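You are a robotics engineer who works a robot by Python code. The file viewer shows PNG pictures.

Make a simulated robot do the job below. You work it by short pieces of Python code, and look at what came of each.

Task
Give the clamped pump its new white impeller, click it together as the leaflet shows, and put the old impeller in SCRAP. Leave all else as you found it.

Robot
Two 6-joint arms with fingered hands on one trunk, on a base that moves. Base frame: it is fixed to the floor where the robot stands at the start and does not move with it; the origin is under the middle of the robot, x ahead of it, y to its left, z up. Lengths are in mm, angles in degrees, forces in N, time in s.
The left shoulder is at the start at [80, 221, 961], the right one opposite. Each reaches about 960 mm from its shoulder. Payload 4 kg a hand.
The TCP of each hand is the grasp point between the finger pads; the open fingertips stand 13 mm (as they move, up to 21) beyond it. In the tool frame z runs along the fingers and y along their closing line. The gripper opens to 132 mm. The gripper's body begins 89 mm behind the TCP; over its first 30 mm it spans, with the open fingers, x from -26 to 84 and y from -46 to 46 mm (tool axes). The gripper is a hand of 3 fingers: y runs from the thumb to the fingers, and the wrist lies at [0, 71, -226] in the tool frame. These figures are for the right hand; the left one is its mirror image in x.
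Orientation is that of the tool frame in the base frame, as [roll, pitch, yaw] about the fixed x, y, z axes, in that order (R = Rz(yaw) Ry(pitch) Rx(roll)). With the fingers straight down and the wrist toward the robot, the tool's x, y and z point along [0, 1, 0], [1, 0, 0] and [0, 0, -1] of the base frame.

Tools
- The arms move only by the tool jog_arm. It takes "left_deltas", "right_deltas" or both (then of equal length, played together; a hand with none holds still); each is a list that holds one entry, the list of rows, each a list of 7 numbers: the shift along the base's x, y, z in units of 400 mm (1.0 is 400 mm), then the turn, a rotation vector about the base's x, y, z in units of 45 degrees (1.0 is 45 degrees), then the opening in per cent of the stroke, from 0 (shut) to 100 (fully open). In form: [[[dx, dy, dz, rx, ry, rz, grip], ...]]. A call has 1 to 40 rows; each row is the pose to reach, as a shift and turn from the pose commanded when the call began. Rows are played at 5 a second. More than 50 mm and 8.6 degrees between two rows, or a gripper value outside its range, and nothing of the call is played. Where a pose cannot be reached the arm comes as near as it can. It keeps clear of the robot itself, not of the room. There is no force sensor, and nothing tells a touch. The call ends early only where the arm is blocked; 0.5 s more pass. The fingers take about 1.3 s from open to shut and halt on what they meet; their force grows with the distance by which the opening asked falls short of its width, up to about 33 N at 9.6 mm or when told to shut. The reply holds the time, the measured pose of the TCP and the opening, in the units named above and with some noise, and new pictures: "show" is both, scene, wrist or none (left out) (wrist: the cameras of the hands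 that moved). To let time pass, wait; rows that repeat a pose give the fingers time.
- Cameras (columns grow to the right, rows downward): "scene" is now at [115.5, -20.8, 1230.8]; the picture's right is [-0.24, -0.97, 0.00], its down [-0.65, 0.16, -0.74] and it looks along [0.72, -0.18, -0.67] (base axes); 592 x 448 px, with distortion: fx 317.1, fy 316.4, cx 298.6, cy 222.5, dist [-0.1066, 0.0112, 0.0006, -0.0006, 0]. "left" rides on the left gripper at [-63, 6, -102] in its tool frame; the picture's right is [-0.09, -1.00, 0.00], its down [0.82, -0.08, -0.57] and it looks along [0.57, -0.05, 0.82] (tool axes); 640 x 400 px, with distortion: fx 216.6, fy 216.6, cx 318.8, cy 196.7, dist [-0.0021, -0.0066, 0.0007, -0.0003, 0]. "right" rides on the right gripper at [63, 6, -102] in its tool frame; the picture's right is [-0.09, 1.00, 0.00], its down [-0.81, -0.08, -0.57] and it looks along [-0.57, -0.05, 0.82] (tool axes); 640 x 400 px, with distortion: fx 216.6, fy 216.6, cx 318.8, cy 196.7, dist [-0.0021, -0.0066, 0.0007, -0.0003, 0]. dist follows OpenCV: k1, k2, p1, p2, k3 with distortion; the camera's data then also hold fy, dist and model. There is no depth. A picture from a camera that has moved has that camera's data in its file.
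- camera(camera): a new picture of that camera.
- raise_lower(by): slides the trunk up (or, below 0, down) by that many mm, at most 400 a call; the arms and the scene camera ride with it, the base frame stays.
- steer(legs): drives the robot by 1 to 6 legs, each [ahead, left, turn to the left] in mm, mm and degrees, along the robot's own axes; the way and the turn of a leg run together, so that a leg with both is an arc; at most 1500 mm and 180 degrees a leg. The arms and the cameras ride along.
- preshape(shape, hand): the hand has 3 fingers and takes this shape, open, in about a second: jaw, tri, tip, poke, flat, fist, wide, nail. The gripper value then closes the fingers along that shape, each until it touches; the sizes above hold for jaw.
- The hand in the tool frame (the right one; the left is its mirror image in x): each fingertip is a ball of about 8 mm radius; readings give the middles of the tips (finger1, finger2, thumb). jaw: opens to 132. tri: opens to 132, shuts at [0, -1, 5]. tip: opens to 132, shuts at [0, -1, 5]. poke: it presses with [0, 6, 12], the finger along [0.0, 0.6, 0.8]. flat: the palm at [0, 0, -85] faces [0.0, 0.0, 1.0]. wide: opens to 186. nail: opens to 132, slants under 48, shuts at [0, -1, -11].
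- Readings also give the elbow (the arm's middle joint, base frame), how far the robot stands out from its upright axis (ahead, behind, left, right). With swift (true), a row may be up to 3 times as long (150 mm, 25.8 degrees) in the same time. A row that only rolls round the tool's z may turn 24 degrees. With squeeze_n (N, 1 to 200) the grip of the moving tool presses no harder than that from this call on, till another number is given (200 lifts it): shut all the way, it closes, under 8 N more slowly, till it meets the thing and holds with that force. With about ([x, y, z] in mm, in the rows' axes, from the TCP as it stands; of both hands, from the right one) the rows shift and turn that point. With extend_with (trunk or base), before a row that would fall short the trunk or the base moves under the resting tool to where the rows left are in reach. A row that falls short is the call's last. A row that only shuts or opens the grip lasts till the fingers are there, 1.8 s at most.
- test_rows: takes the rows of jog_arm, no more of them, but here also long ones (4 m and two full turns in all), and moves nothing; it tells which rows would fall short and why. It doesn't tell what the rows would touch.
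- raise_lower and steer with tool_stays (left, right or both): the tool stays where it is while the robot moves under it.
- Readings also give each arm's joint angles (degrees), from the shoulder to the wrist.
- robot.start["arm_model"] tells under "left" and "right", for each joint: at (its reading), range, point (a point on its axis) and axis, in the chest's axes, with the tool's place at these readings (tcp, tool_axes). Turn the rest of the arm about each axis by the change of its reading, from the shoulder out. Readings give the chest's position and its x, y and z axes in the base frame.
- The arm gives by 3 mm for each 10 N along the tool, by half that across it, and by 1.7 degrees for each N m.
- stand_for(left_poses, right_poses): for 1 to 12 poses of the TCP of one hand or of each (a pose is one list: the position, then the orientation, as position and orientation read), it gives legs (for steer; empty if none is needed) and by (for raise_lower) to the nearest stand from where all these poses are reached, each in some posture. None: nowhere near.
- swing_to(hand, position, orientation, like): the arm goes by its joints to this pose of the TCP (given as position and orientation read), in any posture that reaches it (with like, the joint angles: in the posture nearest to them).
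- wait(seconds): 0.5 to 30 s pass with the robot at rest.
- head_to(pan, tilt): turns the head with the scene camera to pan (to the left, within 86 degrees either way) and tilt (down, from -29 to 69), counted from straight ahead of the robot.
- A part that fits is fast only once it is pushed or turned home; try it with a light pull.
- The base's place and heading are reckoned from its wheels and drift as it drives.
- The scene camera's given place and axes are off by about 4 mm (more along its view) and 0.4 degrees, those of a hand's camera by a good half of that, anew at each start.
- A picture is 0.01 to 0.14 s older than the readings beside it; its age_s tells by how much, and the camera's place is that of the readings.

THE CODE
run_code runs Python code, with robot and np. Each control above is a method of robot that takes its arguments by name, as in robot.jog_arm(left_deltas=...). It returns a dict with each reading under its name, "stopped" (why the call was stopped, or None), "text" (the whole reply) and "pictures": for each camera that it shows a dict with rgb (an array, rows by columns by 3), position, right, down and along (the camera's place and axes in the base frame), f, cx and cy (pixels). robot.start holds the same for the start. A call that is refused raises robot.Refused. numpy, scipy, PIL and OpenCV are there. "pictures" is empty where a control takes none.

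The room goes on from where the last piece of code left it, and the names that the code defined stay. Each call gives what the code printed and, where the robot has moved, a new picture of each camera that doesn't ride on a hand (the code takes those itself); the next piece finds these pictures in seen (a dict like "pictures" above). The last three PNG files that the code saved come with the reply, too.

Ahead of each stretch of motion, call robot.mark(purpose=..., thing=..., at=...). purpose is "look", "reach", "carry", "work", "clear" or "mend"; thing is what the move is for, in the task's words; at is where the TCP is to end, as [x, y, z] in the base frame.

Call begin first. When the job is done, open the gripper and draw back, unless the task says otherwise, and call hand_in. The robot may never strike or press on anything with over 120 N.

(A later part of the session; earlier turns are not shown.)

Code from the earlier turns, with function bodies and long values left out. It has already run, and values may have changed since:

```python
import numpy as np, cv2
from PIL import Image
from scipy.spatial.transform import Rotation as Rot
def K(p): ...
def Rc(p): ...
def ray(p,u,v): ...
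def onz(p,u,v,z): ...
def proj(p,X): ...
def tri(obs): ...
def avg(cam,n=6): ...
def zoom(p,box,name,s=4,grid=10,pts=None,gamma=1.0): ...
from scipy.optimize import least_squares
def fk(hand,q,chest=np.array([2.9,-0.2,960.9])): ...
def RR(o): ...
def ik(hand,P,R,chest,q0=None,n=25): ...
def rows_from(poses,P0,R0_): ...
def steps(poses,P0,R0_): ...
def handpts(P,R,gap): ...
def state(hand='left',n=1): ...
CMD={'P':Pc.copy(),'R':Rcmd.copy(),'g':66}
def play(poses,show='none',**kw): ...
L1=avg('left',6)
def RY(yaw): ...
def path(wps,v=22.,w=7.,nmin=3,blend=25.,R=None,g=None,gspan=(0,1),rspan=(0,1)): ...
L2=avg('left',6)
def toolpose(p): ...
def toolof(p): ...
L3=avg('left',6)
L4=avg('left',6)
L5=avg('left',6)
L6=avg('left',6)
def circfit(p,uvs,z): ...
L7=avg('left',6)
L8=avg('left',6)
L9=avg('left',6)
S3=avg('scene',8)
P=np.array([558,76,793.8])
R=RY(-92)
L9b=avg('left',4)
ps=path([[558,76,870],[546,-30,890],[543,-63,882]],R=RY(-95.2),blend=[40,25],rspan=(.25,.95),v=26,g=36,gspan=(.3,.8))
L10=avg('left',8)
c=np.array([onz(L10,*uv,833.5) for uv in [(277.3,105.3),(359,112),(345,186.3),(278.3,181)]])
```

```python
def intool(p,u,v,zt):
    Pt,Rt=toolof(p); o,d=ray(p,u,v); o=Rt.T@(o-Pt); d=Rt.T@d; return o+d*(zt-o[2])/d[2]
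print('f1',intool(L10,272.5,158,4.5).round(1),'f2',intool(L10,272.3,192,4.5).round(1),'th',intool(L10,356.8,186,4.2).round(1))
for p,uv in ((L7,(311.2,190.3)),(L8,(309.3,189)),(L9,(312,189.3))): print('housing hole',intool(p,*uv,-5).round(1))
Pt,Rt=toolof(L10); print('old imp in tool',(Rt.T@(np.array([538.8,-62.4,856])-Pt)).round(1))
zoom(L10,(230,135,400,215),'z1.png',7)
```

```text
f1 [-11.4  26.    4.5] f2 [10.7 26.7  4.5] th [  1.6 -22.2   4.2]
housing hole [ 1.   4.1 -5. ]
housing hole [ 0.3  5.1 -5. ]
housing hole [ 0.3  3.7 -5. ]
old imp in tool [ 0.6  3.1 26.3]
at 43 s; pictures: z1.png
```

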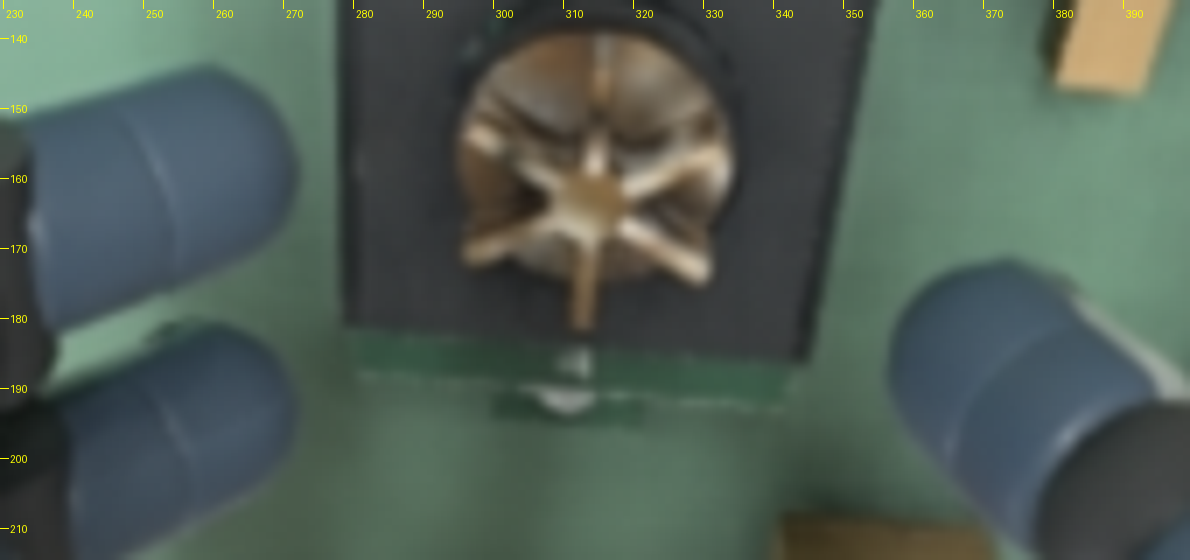

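```python
robot.mark(purpose='reach',thing='old impeller',at=[543,-63.2,856])
ps=path([[543,-63.2,856]],v=13,g=30)
ps+= [(ps[-1][0],ps[-1][1],0)]
r=play(ps,squeeze_n=15)
L11=avg('left',8); Image.fromarray(L11['rgb']).resize((1280,800),Image.BICUBIC).save('l.png')
print(toolof(L11)[0],Rot.from_matrix(toolof(L11)[1]).as_euler('xyz',degrees=True))
G_IMP=(CMD['P'].copy(),CMD['R'].copy())
zoom(L11,(250,100,390,230),'z1.png',8,gamma=.8)
```

```text
t 45.1 stopped None cmd [543.  -63.2 856. ] meas [541.1 -62.3 856.5] diff [-1.9  0.9  0.5] rot diff [ 0.   0.3 -0. ]
   ori [179.7, 0.0, -95.2] gap 27.4 tips [[-12.3, 22.4, 5.7], [12.2, 23.5, 4.7], [-0.5, -23.1, 3.6]] q [-35.3, 20.5, 0.0, 101.7, -18.8, -86.6, -154.8]
[540.53090333 -61.98593316 856.36331747] [ 1.79733866e+02 -8.18351843e-02 -9.53350943e+01]
at 45 s; pictures: scene, l.png, z1.png
```

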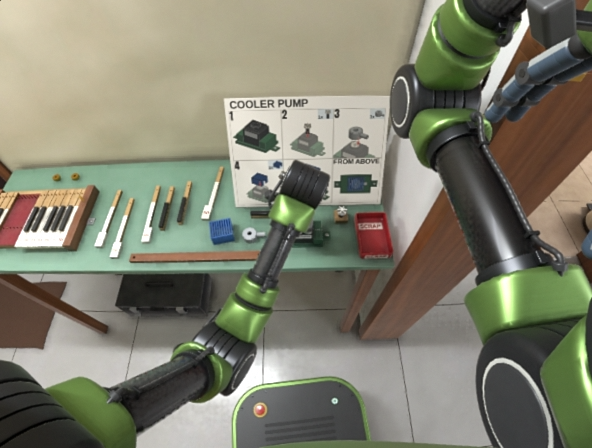

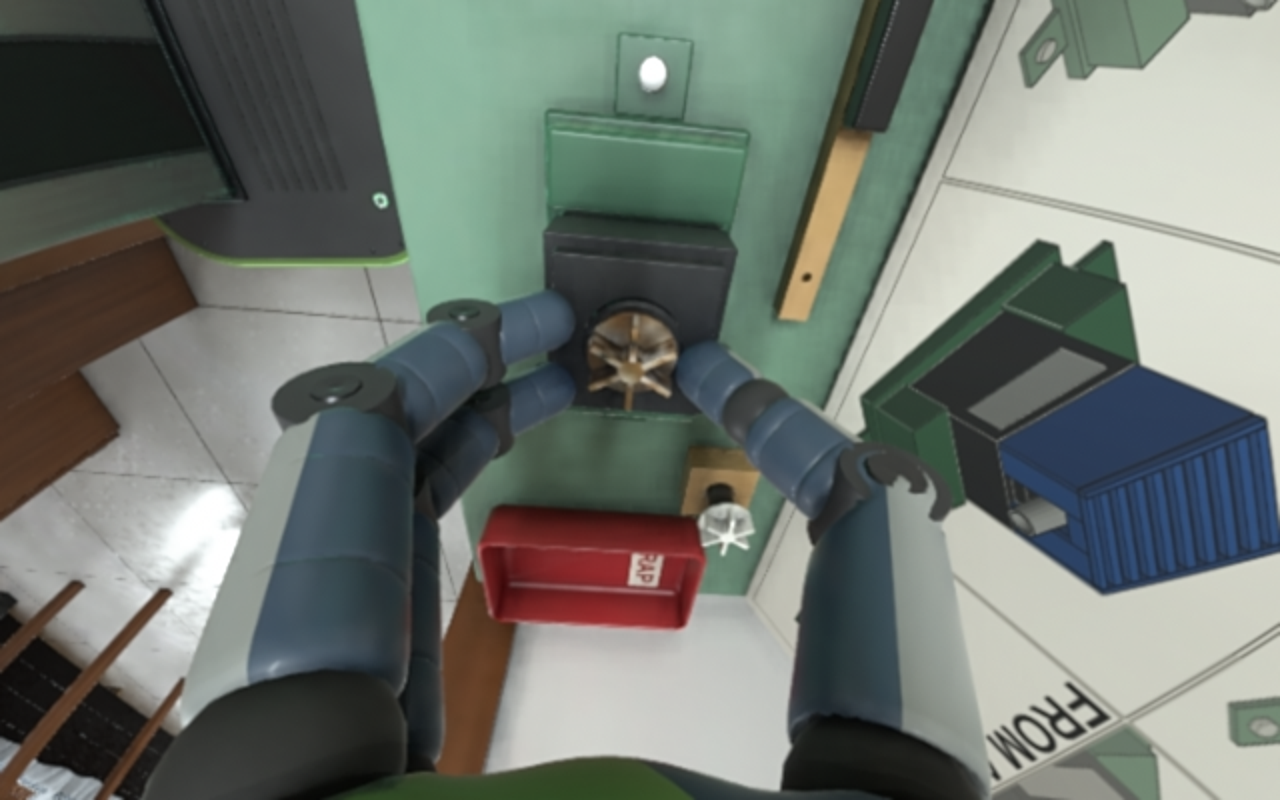

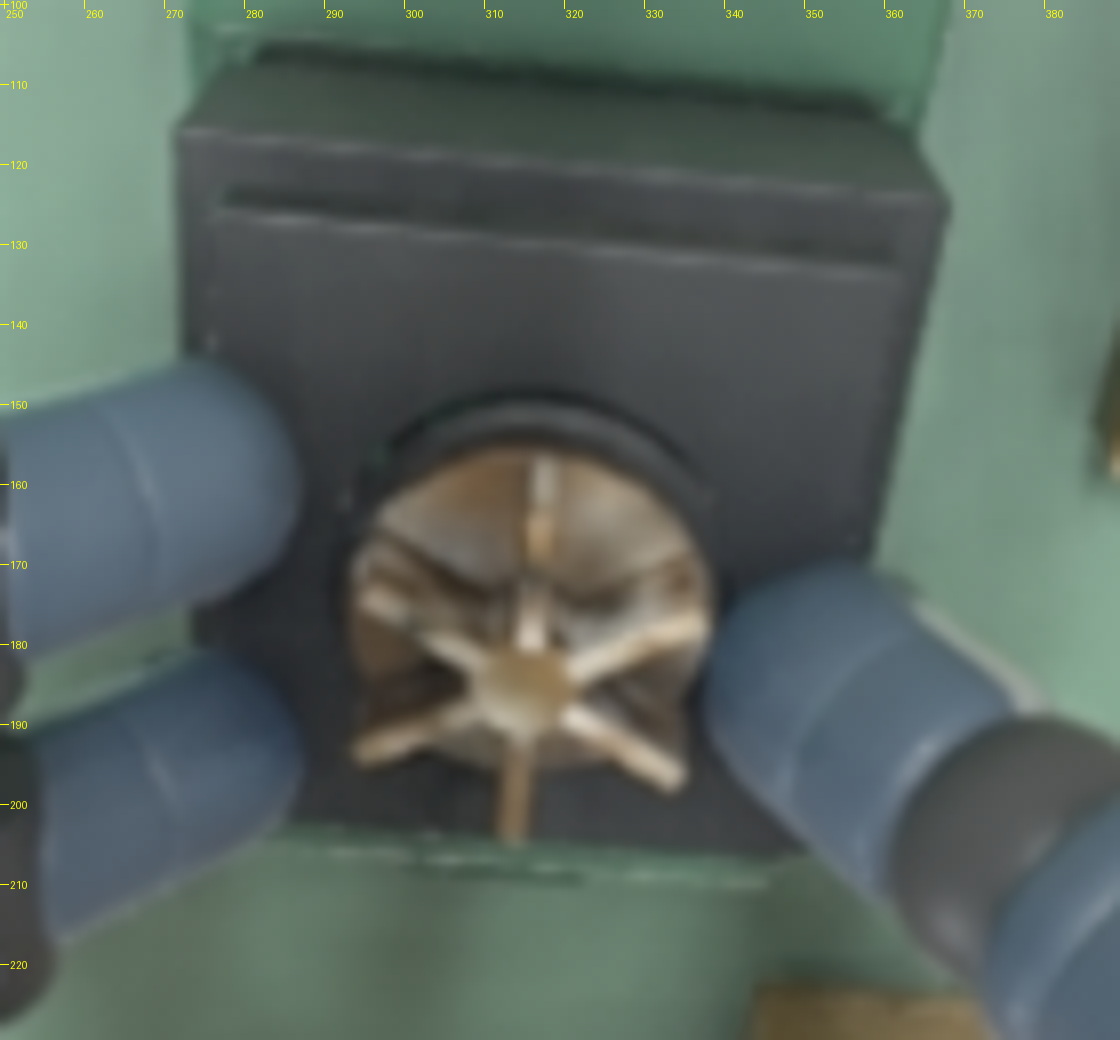

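```python
import time
print(r['text'])
time.sleep(1.0)
L11b=avg('left',6); zoom(L11b,(250,100,390,230),'z1.png',8,gamma=.8)
print(robot.camera(camera='left')['text'])
print(toolof(L11b)[0])
```

```text
clock: 45.1
left_position: [541.1, -62.3, 856.5]
left_orientation: [179.7, 0.0, -95.2]
left_finger_gap: 27.4
left_shape: jaw
left_fingertips: [[-12.3, 22.4, 5.7], [12.2, 23.5, 4.7], [-0.5, -23.1, 3.6]]
left_joint angles: [-35.3, 20.5, 0.0, 101.7, -18.8, -86.6, -154.8]
left_elbow: [217.2, 124.7, 932.6]
right_position: [252.2, -229.7, 1347.6]
right_orientation: [-179.9, -0.1, 90.0]
right_finger_gap: 131.7
right_shape: jaw
right_fingertips: [[11.7, 74.0, 4.7], [-11.7, 74.3, 5.2], [0.3, -74.5, 4.5]]
right_joint angles: [1.9, 82.4, 0.0, 127.5, 1.3, 110.1, -1.0]
right_elbow: [454.4, -234.5, 1255.9]
left joints allow a turn about the tool's z of: [10.0, -60.0]
trunk travel left (down, up): [-524.0, 316.0]
robot x, y, heading: [0.1, 0.1, 0.2]
stands out: [606.0, 290.0, 320.0, 296.0]
chest position: [2.8, -0.8, 1272.2]
chest axes: [[1.0, 0.0, -0.0026], [0.0, 1.0, 0.0008], [0.0026, -0.0008, 1.0]]
head pan, tilt: [-6.0, 57.1]
taken
[540.53090333 -61.98593316 856.36331747]
at 45 s; pictures: z1.png
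```

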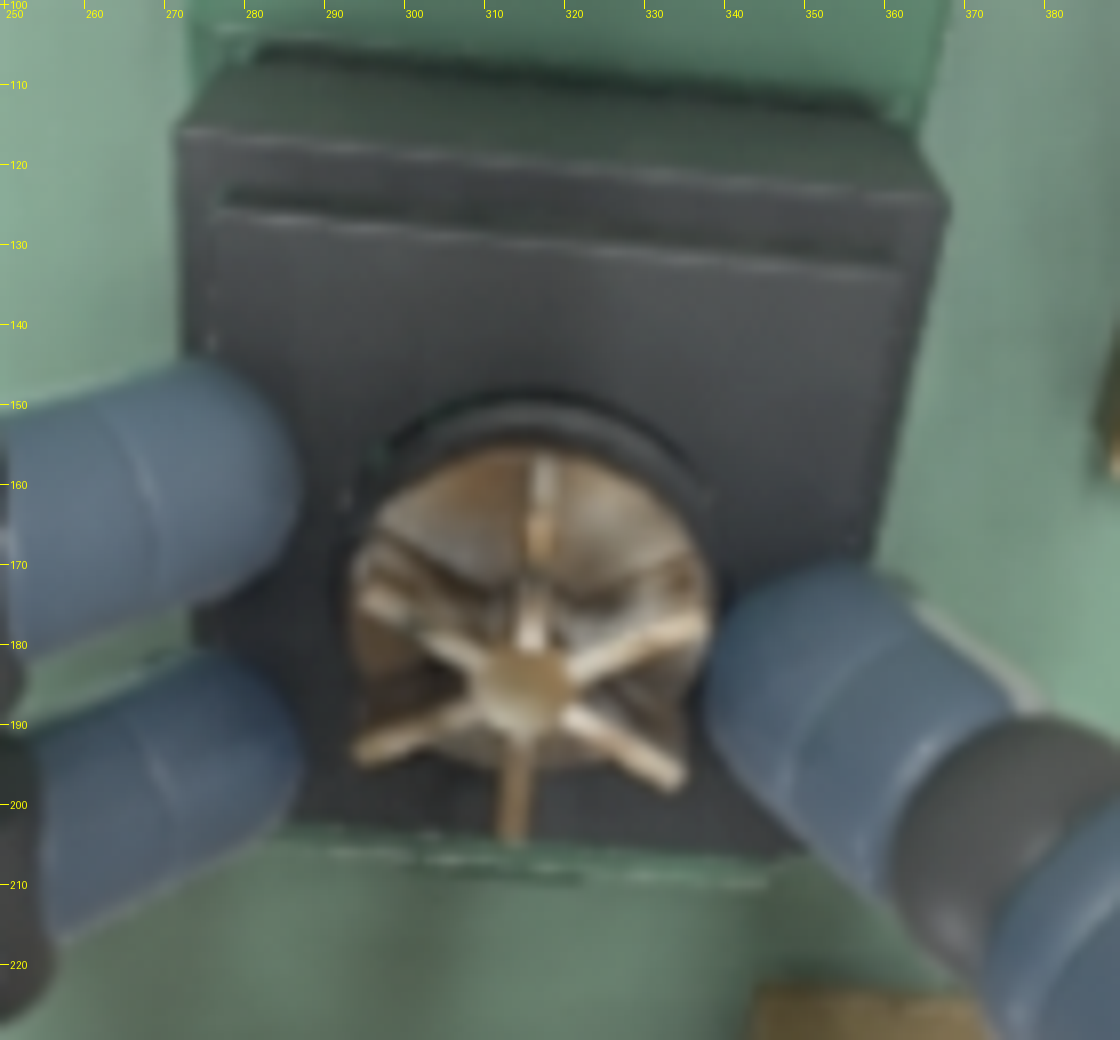

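```python
robot.mark(purpose='reach',thing='old impeller: firm the grip',at=CMD['P'].tolist())
r=play([(CMD['P'],CMD['R'],0)]*2,squeeze_n=25)
L11c=avg('left',6); zoom(L11c,(250,100,390,230),'z1.png',8,gamma=.8)
print(toolof(L11c)[0])
```

```text
t 45.6 stopped None cmd [543.  -63.2 856. ] meas [541.2 -62.3 856.4] diff [-1.8  0.9  0.4] rot diff [-0.1  0.5  0.2]
   ori [179.5, -0.1, -95.0] gap 27.5 tips [[-12.3, 22.4, 5.7], [12.2, 23.5, 4.7], [-0.5, -23.1, 3.6]] q [-35.3, 20.6, 0.0, 101.6, -18.8, -86.7, -154.8]
[540.62440192 -61.96368454 856.35044302]
at 46 s; pictures: scene, z1.png
```

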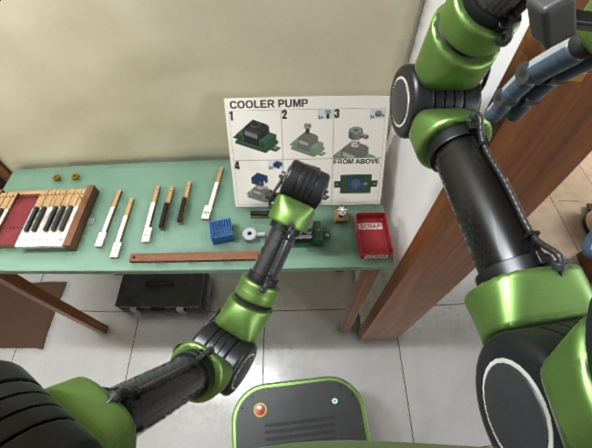

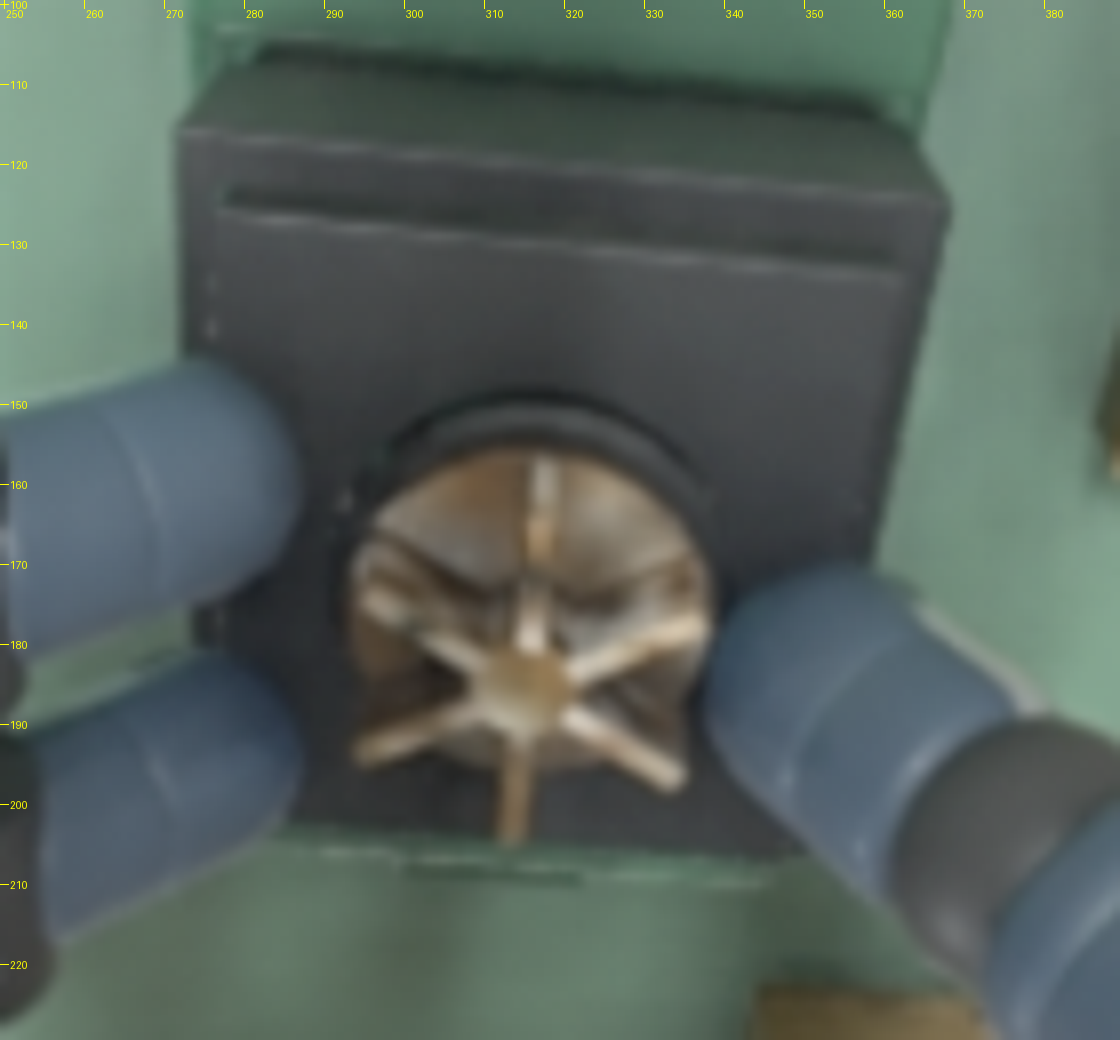

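```python
robot.mark(purpose='work',thing='old impeller: pull it out',at=(CMD['P']+[0,0,45]).tolist())
P=CMD['P']; R=CMD['R']
r=play([(P+[0,0,dz],R,0) for dz in (2,5,9,13)])
L12=avg('left',6); zoom(L12,(250,100,390,230),'z1.png',8,gamma=.8)
print(toolof(L12)[0])
```

```text
t 47.0 stopped None cmd [543.  -63.2 869. ] meas [541.1 -63.  870.8] diff [-1.9  0.2  1.8] rot diff [-0.1  0.   0. ]
   ori [-180.0, -0.1, -95.2] gap 18.4 tips [[-12.6, 14.9, 3.6], [12.2, 10.4, 2.4], [0.9, -11.7, 0.5]] q [-35.4, 21.4, 0.0, 102.9, -18.9, -88.2, -155.3]
[541.42839151 -62.91549146 870.04385388]
at 47 s; pictures: scene, z1.png
```

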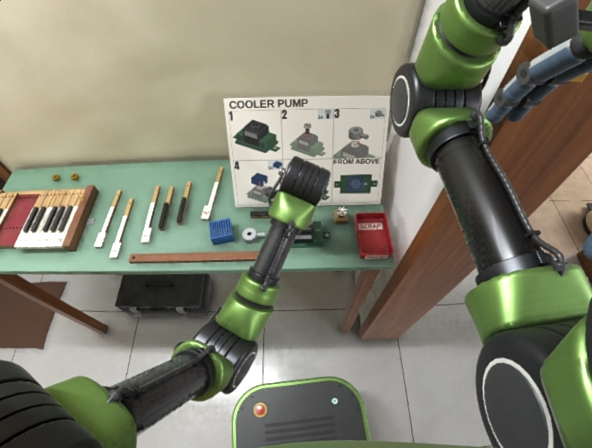

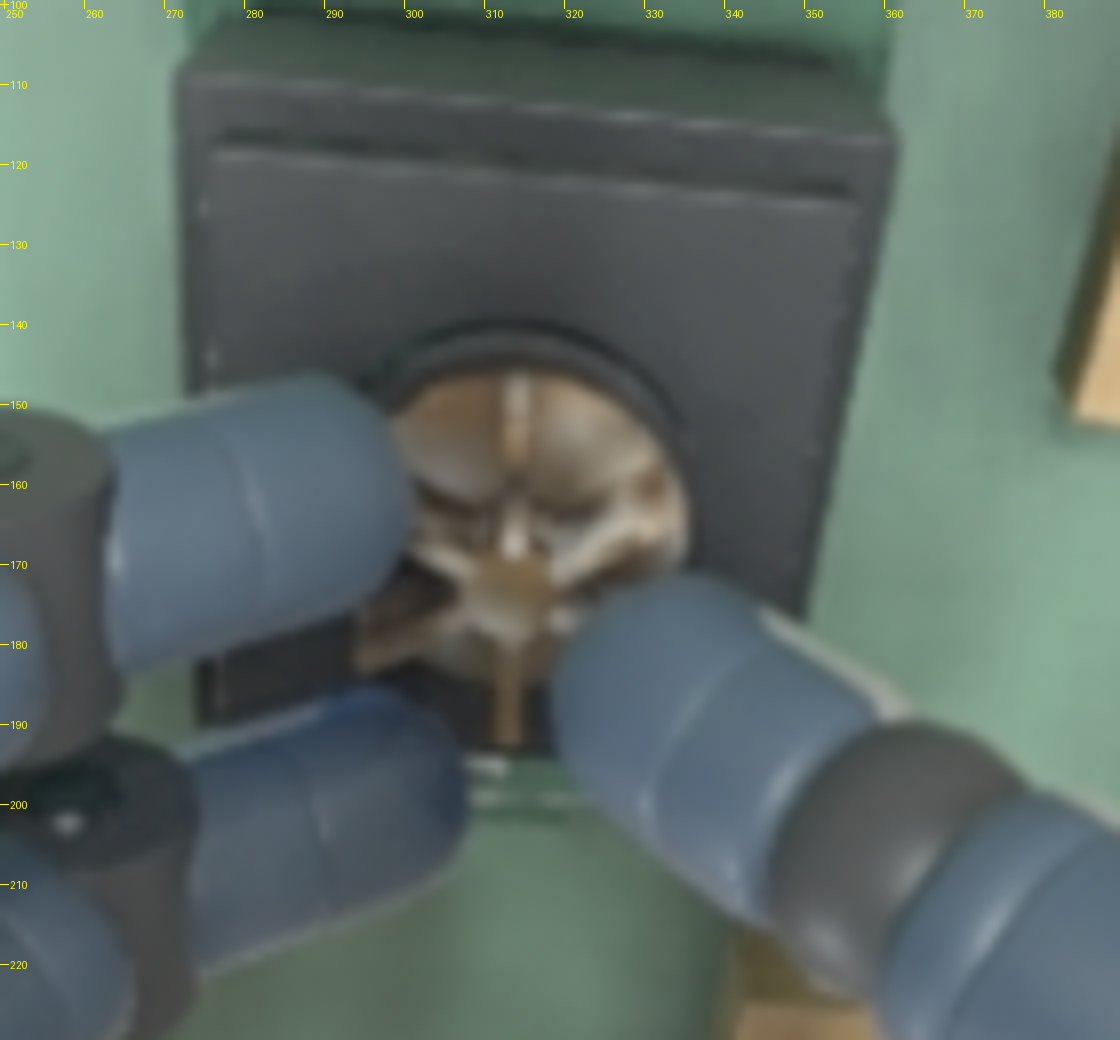

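```python
time.sleep(1.0)
L12b=avg('left',6); zoom(L12b,(250,100,390,230),'z1.png',8,gamma=.8)
Image.fromarray(L12b['rgb']).resize((1280,800),Image.BICUBIC).save('l.png')
for p,uv in ((L11,(315.2,185.6)),(L12b,(313.2,173.8))):
    print(tri([(L10,314,163.3),(p,*uv)]), onz(p,*uv,856).round(1))
S4=avg('scene',8); zoom(S4,(260,170,360,260),'z2.png',10)
```

```text
(array([538.74935402, -59.23687051, 861.9556449 ]), [array([-0.2,  0. ]), array([ 0.3, -0. ])]) [538.5 -63.  856. ]
(array([539.15296103, -48.05187634, 884.65818172]), [array([-0.8,  0. ]), array([ 0.9, -0. ])]) [538.  -64.1 856. ]
at 47 s; pictures: z1.png, l.png, z2.png
```

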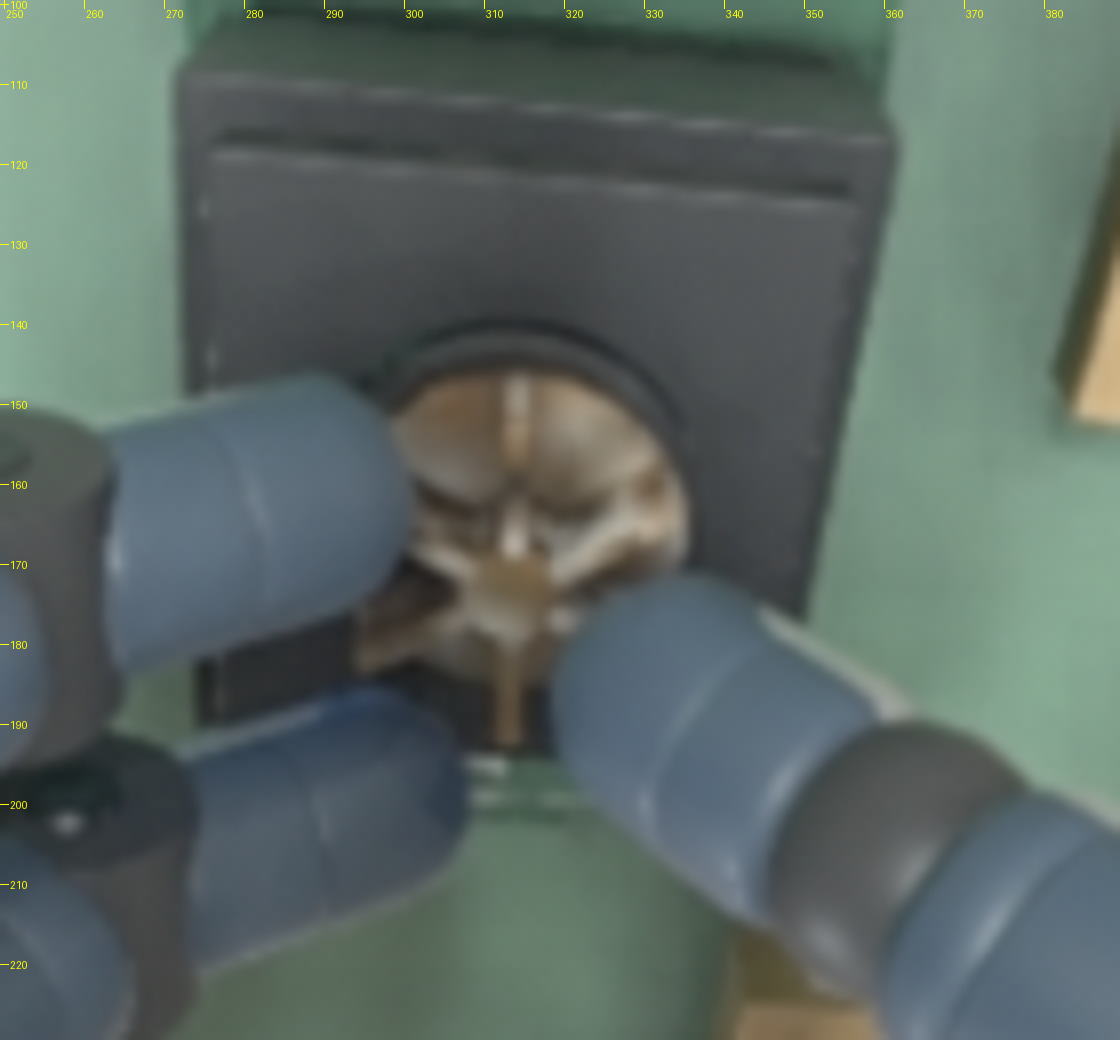

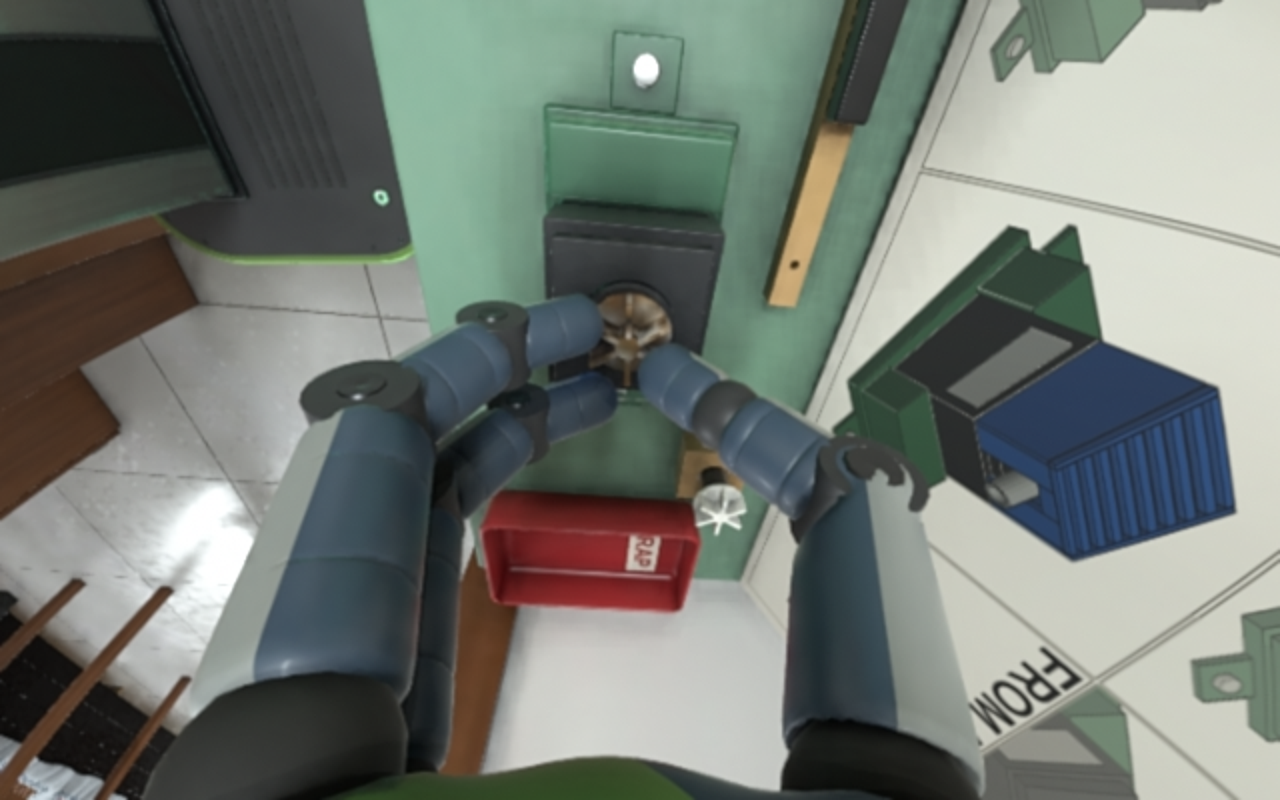

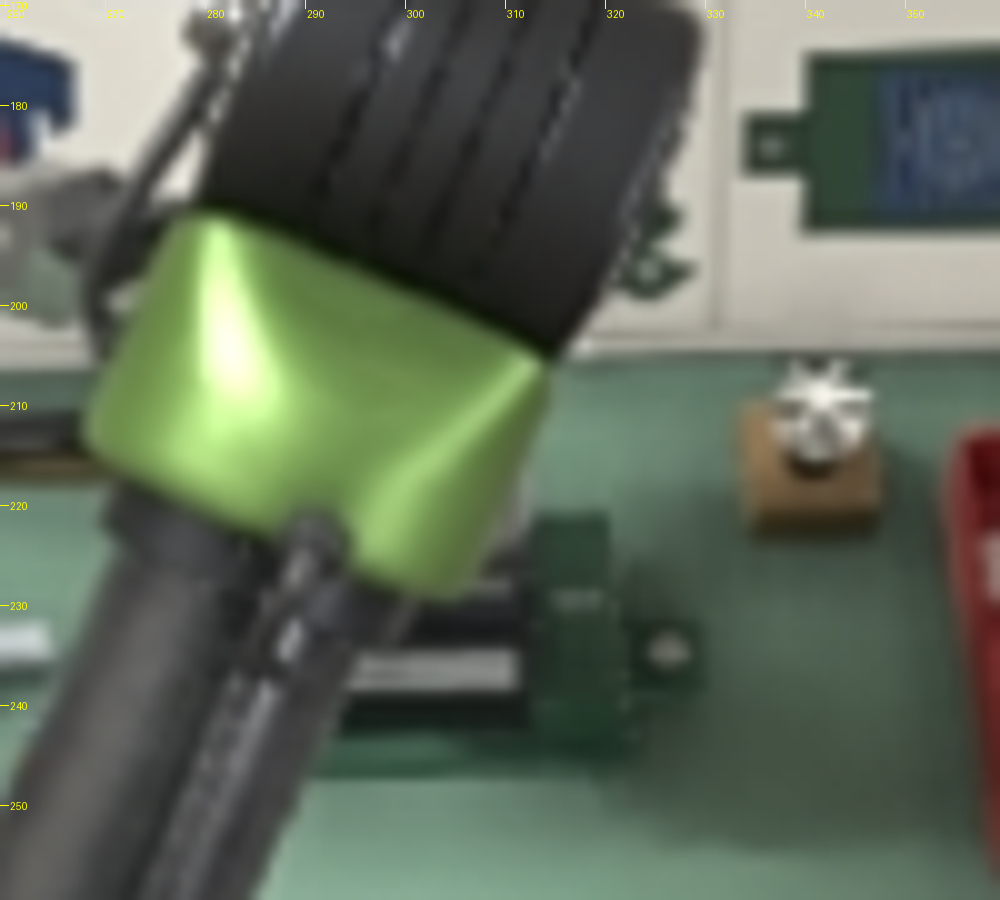

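```python
import copy
from scipy.sparse import lil_matrix
sift=cv2.SIFT_create(nfeatures=3000,contrastThreshold=0.015)
HM=np.full((400,640),255,np.uint8)
cv2.fillPoly(HM,[np.array([(60,400),(70,190),(150,140),(240,130),(310,140),(400,140),(430,185),(530,240),(530,400)])],0)
def feats(p):
    g=cv2.cvtColor(p['rgb'],cv2.COLOR_RGB2GRAY); g=cv2.resize(g,None,fx=2,fy=2,interpolation=cv2.INTER_CUBIC)
    m=HM.copy(); m[:,:255]=0
    k,d=sift.detectAndCompute(g,cv2.resize(m,None,fx=2,fy=2))
    return (np.array([x.pt for x in k])-0.25+0.5)/2-0.5,d
def normpts(p,uv): return cv2.undistortPointsIter(np.array(uv,float).reshape(-1,1,2),K(p),np.array(p['dist'],float),None,None,(3,50,1e-9))[:,0]
IM=dict(L1=L1,L2=L2,L3=L3,L4=L4,L5=L5,L6=L6,L7=L7,L8=L8,L9=L9,L10=L10,L11=L11,L12=L12b)
FE={k:feats(p) for k,p in IM.items()}
def match(a,b,thr=4):
    (ua,da),(ub,db)=FE[a],FE[b]
    ms=cv2.BFMatcher().knnMatch(da,db,k=2); ms=[m for m,n in ms if m.distance<0.75*n.distance]
    if not ms: return np.zeros((0,2)),np.zeros((0,2))
    na=normpts(IM[a],ua[[m.queryIdx for m in ms]]); nb=normpts(IM[b],ub[[m.trainIdx for m in ms]])
    return na,nb,[m.queryIdx for m in ms],[m.trainIdx for m in ms]
names=list(IM)
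for a in names: print(a,len(FE[a][0]),[len(match(a,b)[0]) for b in names])
```

```text
L1 561 [561, 73, 57, 96, 28, 79, 67, 68, 73, 70, 60, 67]
L2 632 [96, 632, 90, 207, 26, 191, 133, 212, 59, 173, 112, 165]
L3 604 [71, 107, 604, 99, 34, 120, 228, 98, 67, 136, 224, 180]
L4 604 [88, 190, 66, 604, 24, 149, 105, 200, 49, 143, 89, 119]
L5 101 [10, 8, 5, 4, 101, 7, 2, 1, 10, 8, 4, 3]
L6 568 [95, 184, 105, 169, 24, 568, 140, 165, 65, 232, 129, 171]
L7 610 [86, 125, 226, 110, 42, 160, 610, 118, 73, 165, 289, 236]
L8 590 [94, 207, 78, 193, 26, 170, 98, 590, 55, 170, 104, 151]
L9 348 [29, 23, 28, 22, 16, 36, 15, 21, 348, 32, 21, 24]
L10 569 [83, 181, 107, 146, 30, 220, 161, 183, 60, 569, 143, 196]
L11 631 [72, 124, 225, 111, 44, 149, 313, 117, 67, 167, 631, 227]
L12 619 [79, 161, 175, 132, 35, 186, 218, 145, 63, 200, 219, 619]
at 47 s; pictures: none, as the robot has not moved
```

```python
zoom(L9,(235,230,385,395),'z1.png',7,gamma=.7)
zoom(L5,(205,250,375,390),'z2.png',7,gamma=.7)
zoom(L8,(265,10,410,160),'z3.png',7,gamma=.8)
```

```text
at 47 s; pictures: z1.png, z2.png, z3.png
```

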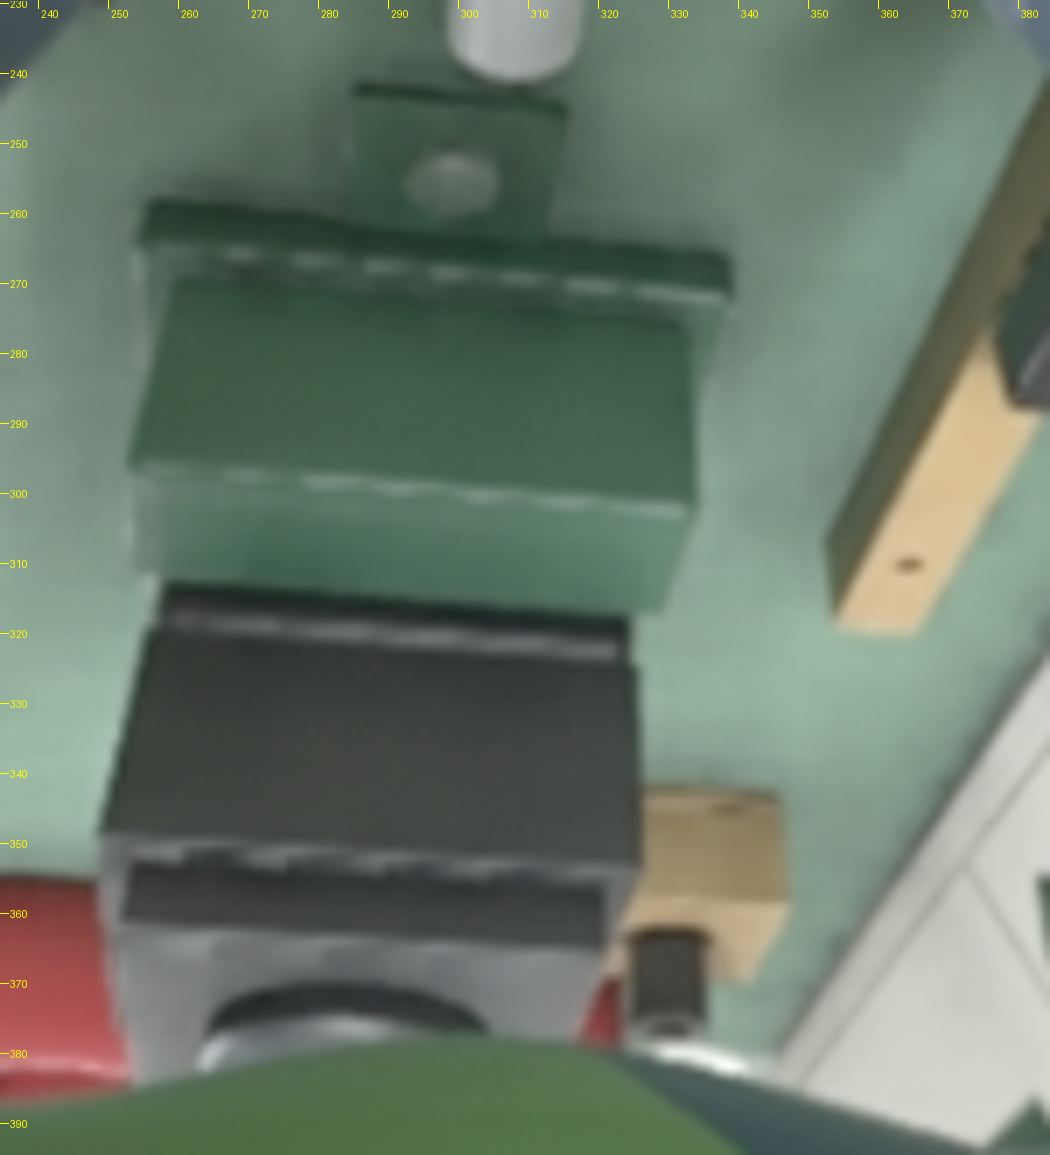

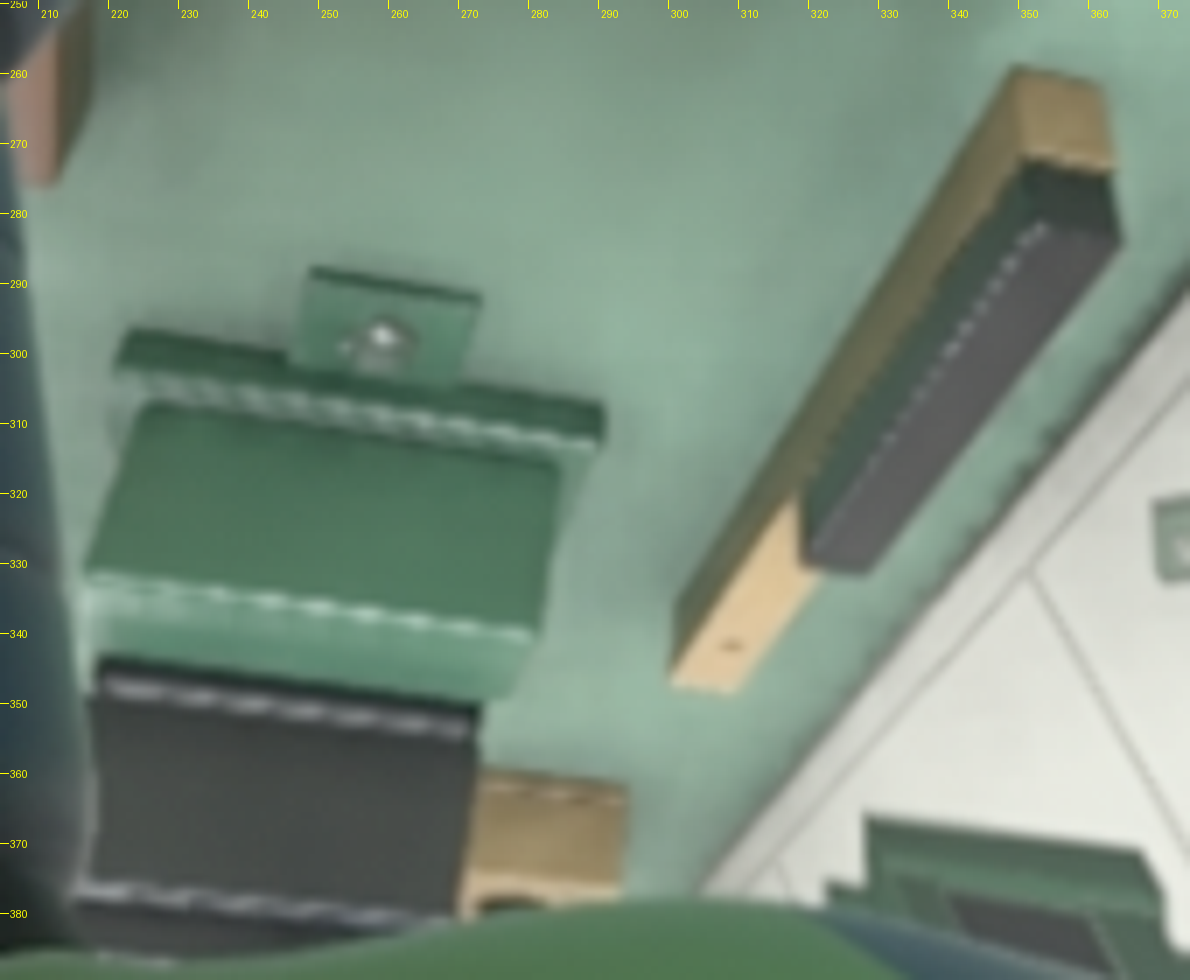

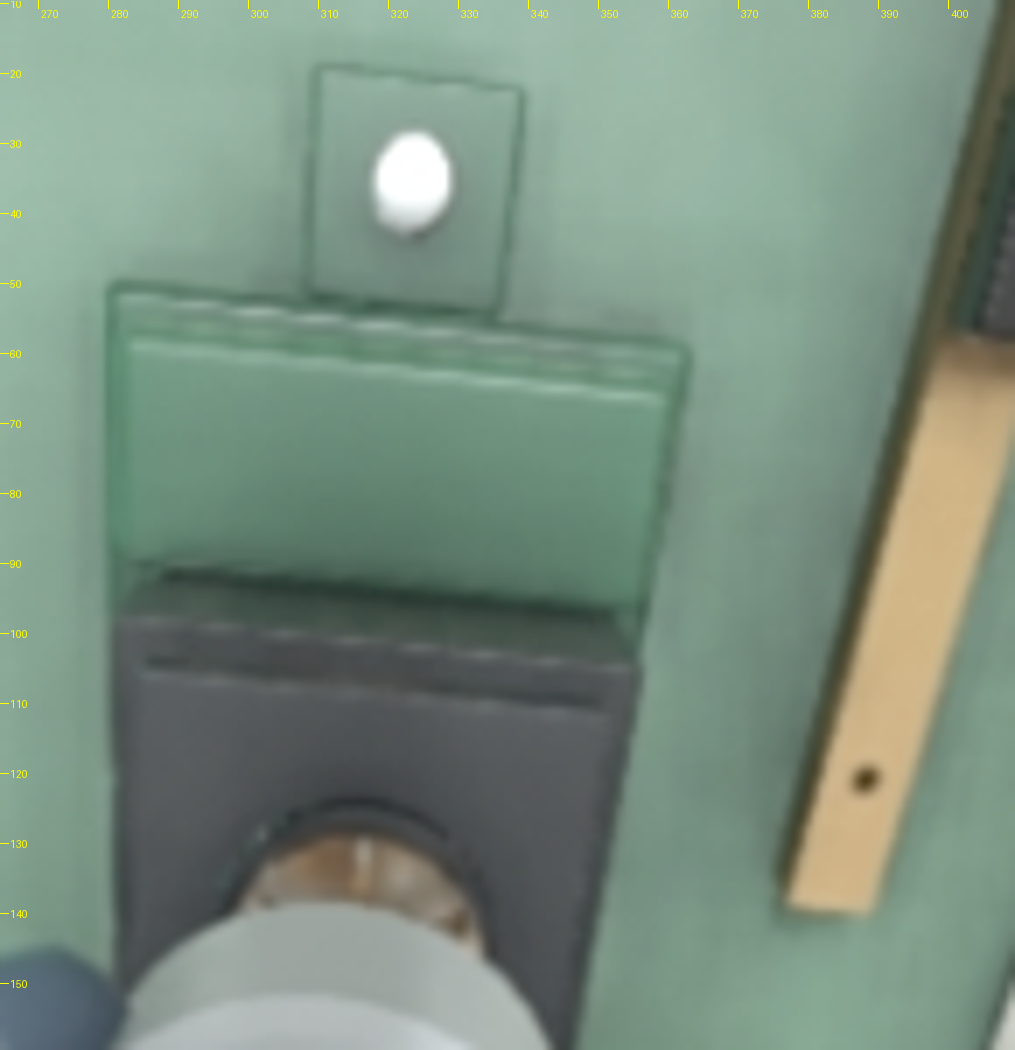

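```python
MAN=dict(
 key=dict(L1=(404.3,164),L2=(393,120.5),L3=(404.8,136.8),L5=(309,341.7),L6=(394.7,126.7),L8=(388.3,120.8),L9=(364.4,310.2)),
 tabF=dict(L1=(348,93.3),L3=(308,11),L5=(248.7,288.5),L8=(309.5,18.8),L9=(285,242.8)),
 tabB=dict(L1=(370.8,95.5),L3=(346,15.3),L5=(273.3,292.8),L8=(339.5,22.3),L9=(315.8,245.5)),
 bodyFL=dict(L1=(330.5,157.4),L2=(285,95.3),L3=(269.7,113),L6=(282,103.3),L8=(281,97.7),L9=(248.5,349),L10=(277.3,105.3),L11=(271,115.3),L12=(271.3,108.3),L5=(214.5,376)),
 bodyBL=dict(L1=(384.7,162.2),L2=(361,102.5),L3=(368.5,122),L6=(363,110.7),L8=(356.3,104.3),L9=(326.3,353),L10=(359,112),L11=(368.3,124),L12=(362.3,116)),
 platFL=dict(L6=(285.3,111.5),L9=(251.7,361.3),L11=(276,125.3),L12=(275.5,118.3),L10=(281,113.3)),
 platBL=dict(L6=(358,118.3),L9=(321,365.3),L11=(362.5,133),L12=(356.5,125),L10=(353.8,119.7)),
 hub=dict(L1=(375.8,251.3),L2=(359.4,237),L3=(364.3,269.2),L6=(360.2,245.5),L10=(358,248)),
 blkBL=dict(L2=(373.8,209.3),L3=(380.5,235.8),L6=(375,216.5),L10=(373.3,218.6),L9=(347.5,358.5)),
)
def build_tracks(names):
    par={}
    def find(x):
        while par.setdefault(x,x)!=x: x=par[x]
        return x
    for i,a in enumerate(names):
        for b in names[i+1:]:
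            m=match(a,b)
            if len(m[0])==0: continue
            for ia,ib in zip(m[2],m[3]):
                ua,ub=FE[a][0][ia],FE[b][0][ib]
                if ua[0]<430 and ua[1]>130 and ua[0]>0 and False: continue
                oa,da=ray(IM[a],*ua); ob,db=ray(IM[b],*ub)
                # consistent with a point 130..450 mm away?
                X=oa+np.outer(np.linspace(110,450,120),da); e=np.linalg.norm(proj(IM[b],X)-ub,axis=1).min()
                if e<4: par[find((a,ia))]=find((b,ib))
    T={}
    for x in list(par): T.setdefault(find(x),[]).append(x)
    out=[]
    for t in T.values():
        if len(t)>=4 and len({a for a,_ in t})==len(t): out.append({a:tuple(FE[a][0][i]) for a,i in t})
    return out
def bundle(names,tracks,sp=0.9,sr=0.12):
    X0=[];tr=[]
    for t in tracks:
        t={a:v for a,v in t.items() if a in names}
        if len(t)<2: continue
        X,e=tri([(IM[a],*uv) for a,uv in t.items()])
        if np.abs(e).max()<5 and 450<X[0]<900 and 760<X[2]<1050: X0.append(X);tr.append(t)
    ci=[];pi=[];ob=[]
    for j,t in enumerate(tr):
        for a,uv in t.items(): ci.append(names.index(a));pi.append(j);ob.append(normpts(IM[a],[uv])[0])
    ci,pi,ob=map(np.array,(ci,pi,ob)); nc=len(names)
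    C0=np.array([IM[a]['position'] for a in names]); R0s=Rot.from_matrix(np.array([Rc(IM[a]) for a in names]))
    def f(x):
        c=x[:nc*6].reshape(nc,6); X=x[nc*6:].reshape(-1,3)
        Rs=(Rot.from_rotvec(np.radians(c[:,3:]))*R0s).as_matrix()
        Y=np.einsum('nij,nj->ni',Rs[ci],X[pi]-(C0+c[:,:3])[ci])
        e=(Y[:,:2]/Y[:,2:]-ob)*216.6/0.35
        e=e/np.sqrt(np.sqrt(1+(e**2).sum(1,keepdims=True)/2))
        return np.r_[e.ravel(),(c[:,:3]/sp).ravel(),(c[:,3:]/sr).ravel()]
    n=len(ob); S=lil_matrix((2*n+6*nc,6*nc+3*len(tr)),dtype=int)
    for k in range(n):
        S[2*k:2*k+2,6*ci[k]:6*ci[k]+6]=1; S[2*k:2*k+2,6*nc+3*pi[k]:6*nc+3*pi[k]+3]=1
    for i in range(nc):
        for k in range(3): S[2*n+3*i+k,6*i+k]=1; S[2*n+3*nc+3*i+k,6*i+3+k]=1
    res=least_squares(f,np.r_[np.zeros(nc*6),np.ravel(X0)],jac_sparsity=S,x_scale='jac',max_nfev=40)
    c=res.x[:nc*6].reshape(nc,6); out={}
    Rs=(Rot.from_rotvec(np.radians(c[:,3:]))*R0s).as_matrix()
    for i,a in enumerate(names):
        q=dict(IM[a]); q['position']=C0[i]+c[i,:3]; q['right'],q['down'],q['along']=Rs[i]; out[a]=q
    print('tracks',len(tr),'obs',n,'median err px',np.median(np.abs(res.fun[:2*n]))*.35)
    return out,c,tr,res.x[nc*6:].reshape(-1,3)
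TR=build_tracks(names)
B,c,trk,XS=bundle(names,TR+list(MAN.values())*2)
for a,ci_ in zip(names,c): print(a,ci_.round(2),toolof(B[a])[0].round(1))
for k,t in MAN.items():
    X,e=tri([(B[a],*uv) for a,uv in t.items()]); print(k,X.round(1),np.abs(e).max())
```

```text
tracks 209 obs 1199 median err px 0.11560930725010797
L1 [ 0.69 -0.94 -0.15  0.14  0.03 -0.06] [503.8  -4.9 925.6]
L2 [-1.11  0.56  1.22  0.04  0.03 -0.03] [538.  -64.4 895.7]
L3 [ 0.23 -0.48  0.35  0.03  0.03  0.02] [540.8 -63.6 854.1]
L4 [-0.04 -0.13  0.48 -0.03  0.07 -0.01] [540.4 -63.6 905.2]
L5 [-0.48 -0.12  0.24  0.    0.04  0.  ] [572.1 151.8 798. ]
L6 [-0.18 -0.74 -0.22 -0.08 -0.01  0.05] [538.9 -61.7 885.4]
L7 [ 0.16  0.01 -0.09  0.02 -0.21  0.01] [541.3 -62.6 856.4]
L8 [ 0.    0.71 -1.26  0.04 -0.01  0.  ] [541.6 -62.9 898.2]
L9 [ 0.04  1.    0.31  0.02  0.02 -0.13] [555.9  77.2 795.9]
L10 [-0.16  0.28  0.94 -0.03  0.02  0.01] [541.9 -61.8 883.1]
L11 [-0.15 -0.02  0.75 -0.08 -0.07  0.02] [540.5 -61.9 857. ]
L12 [ 0.99 -0.11 -2.54 -0.    0.07  0.09] [542.3 -63.  867.5]
key [605.9 -57.8 794.4] 0.2
tabF [533.7  16.9 784. ] 0.3
tabB [557.1  14.9 784. ] 0.3
bodyFL [515.4 -29.7 838.4] 6.3
bodyBL [567.6 -34.2 837.5] 1.1
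platFL [517.5 -33.7 843.4] 0.5
platBL [563.9 -37.5 843.5] 0.2
hub [ 583.8 -175.9  826.5] 0.3
blkBL [ 602.7 -158.1  799.5] 0.3
at 47 s; pictures: none, as the robot has not moved
```

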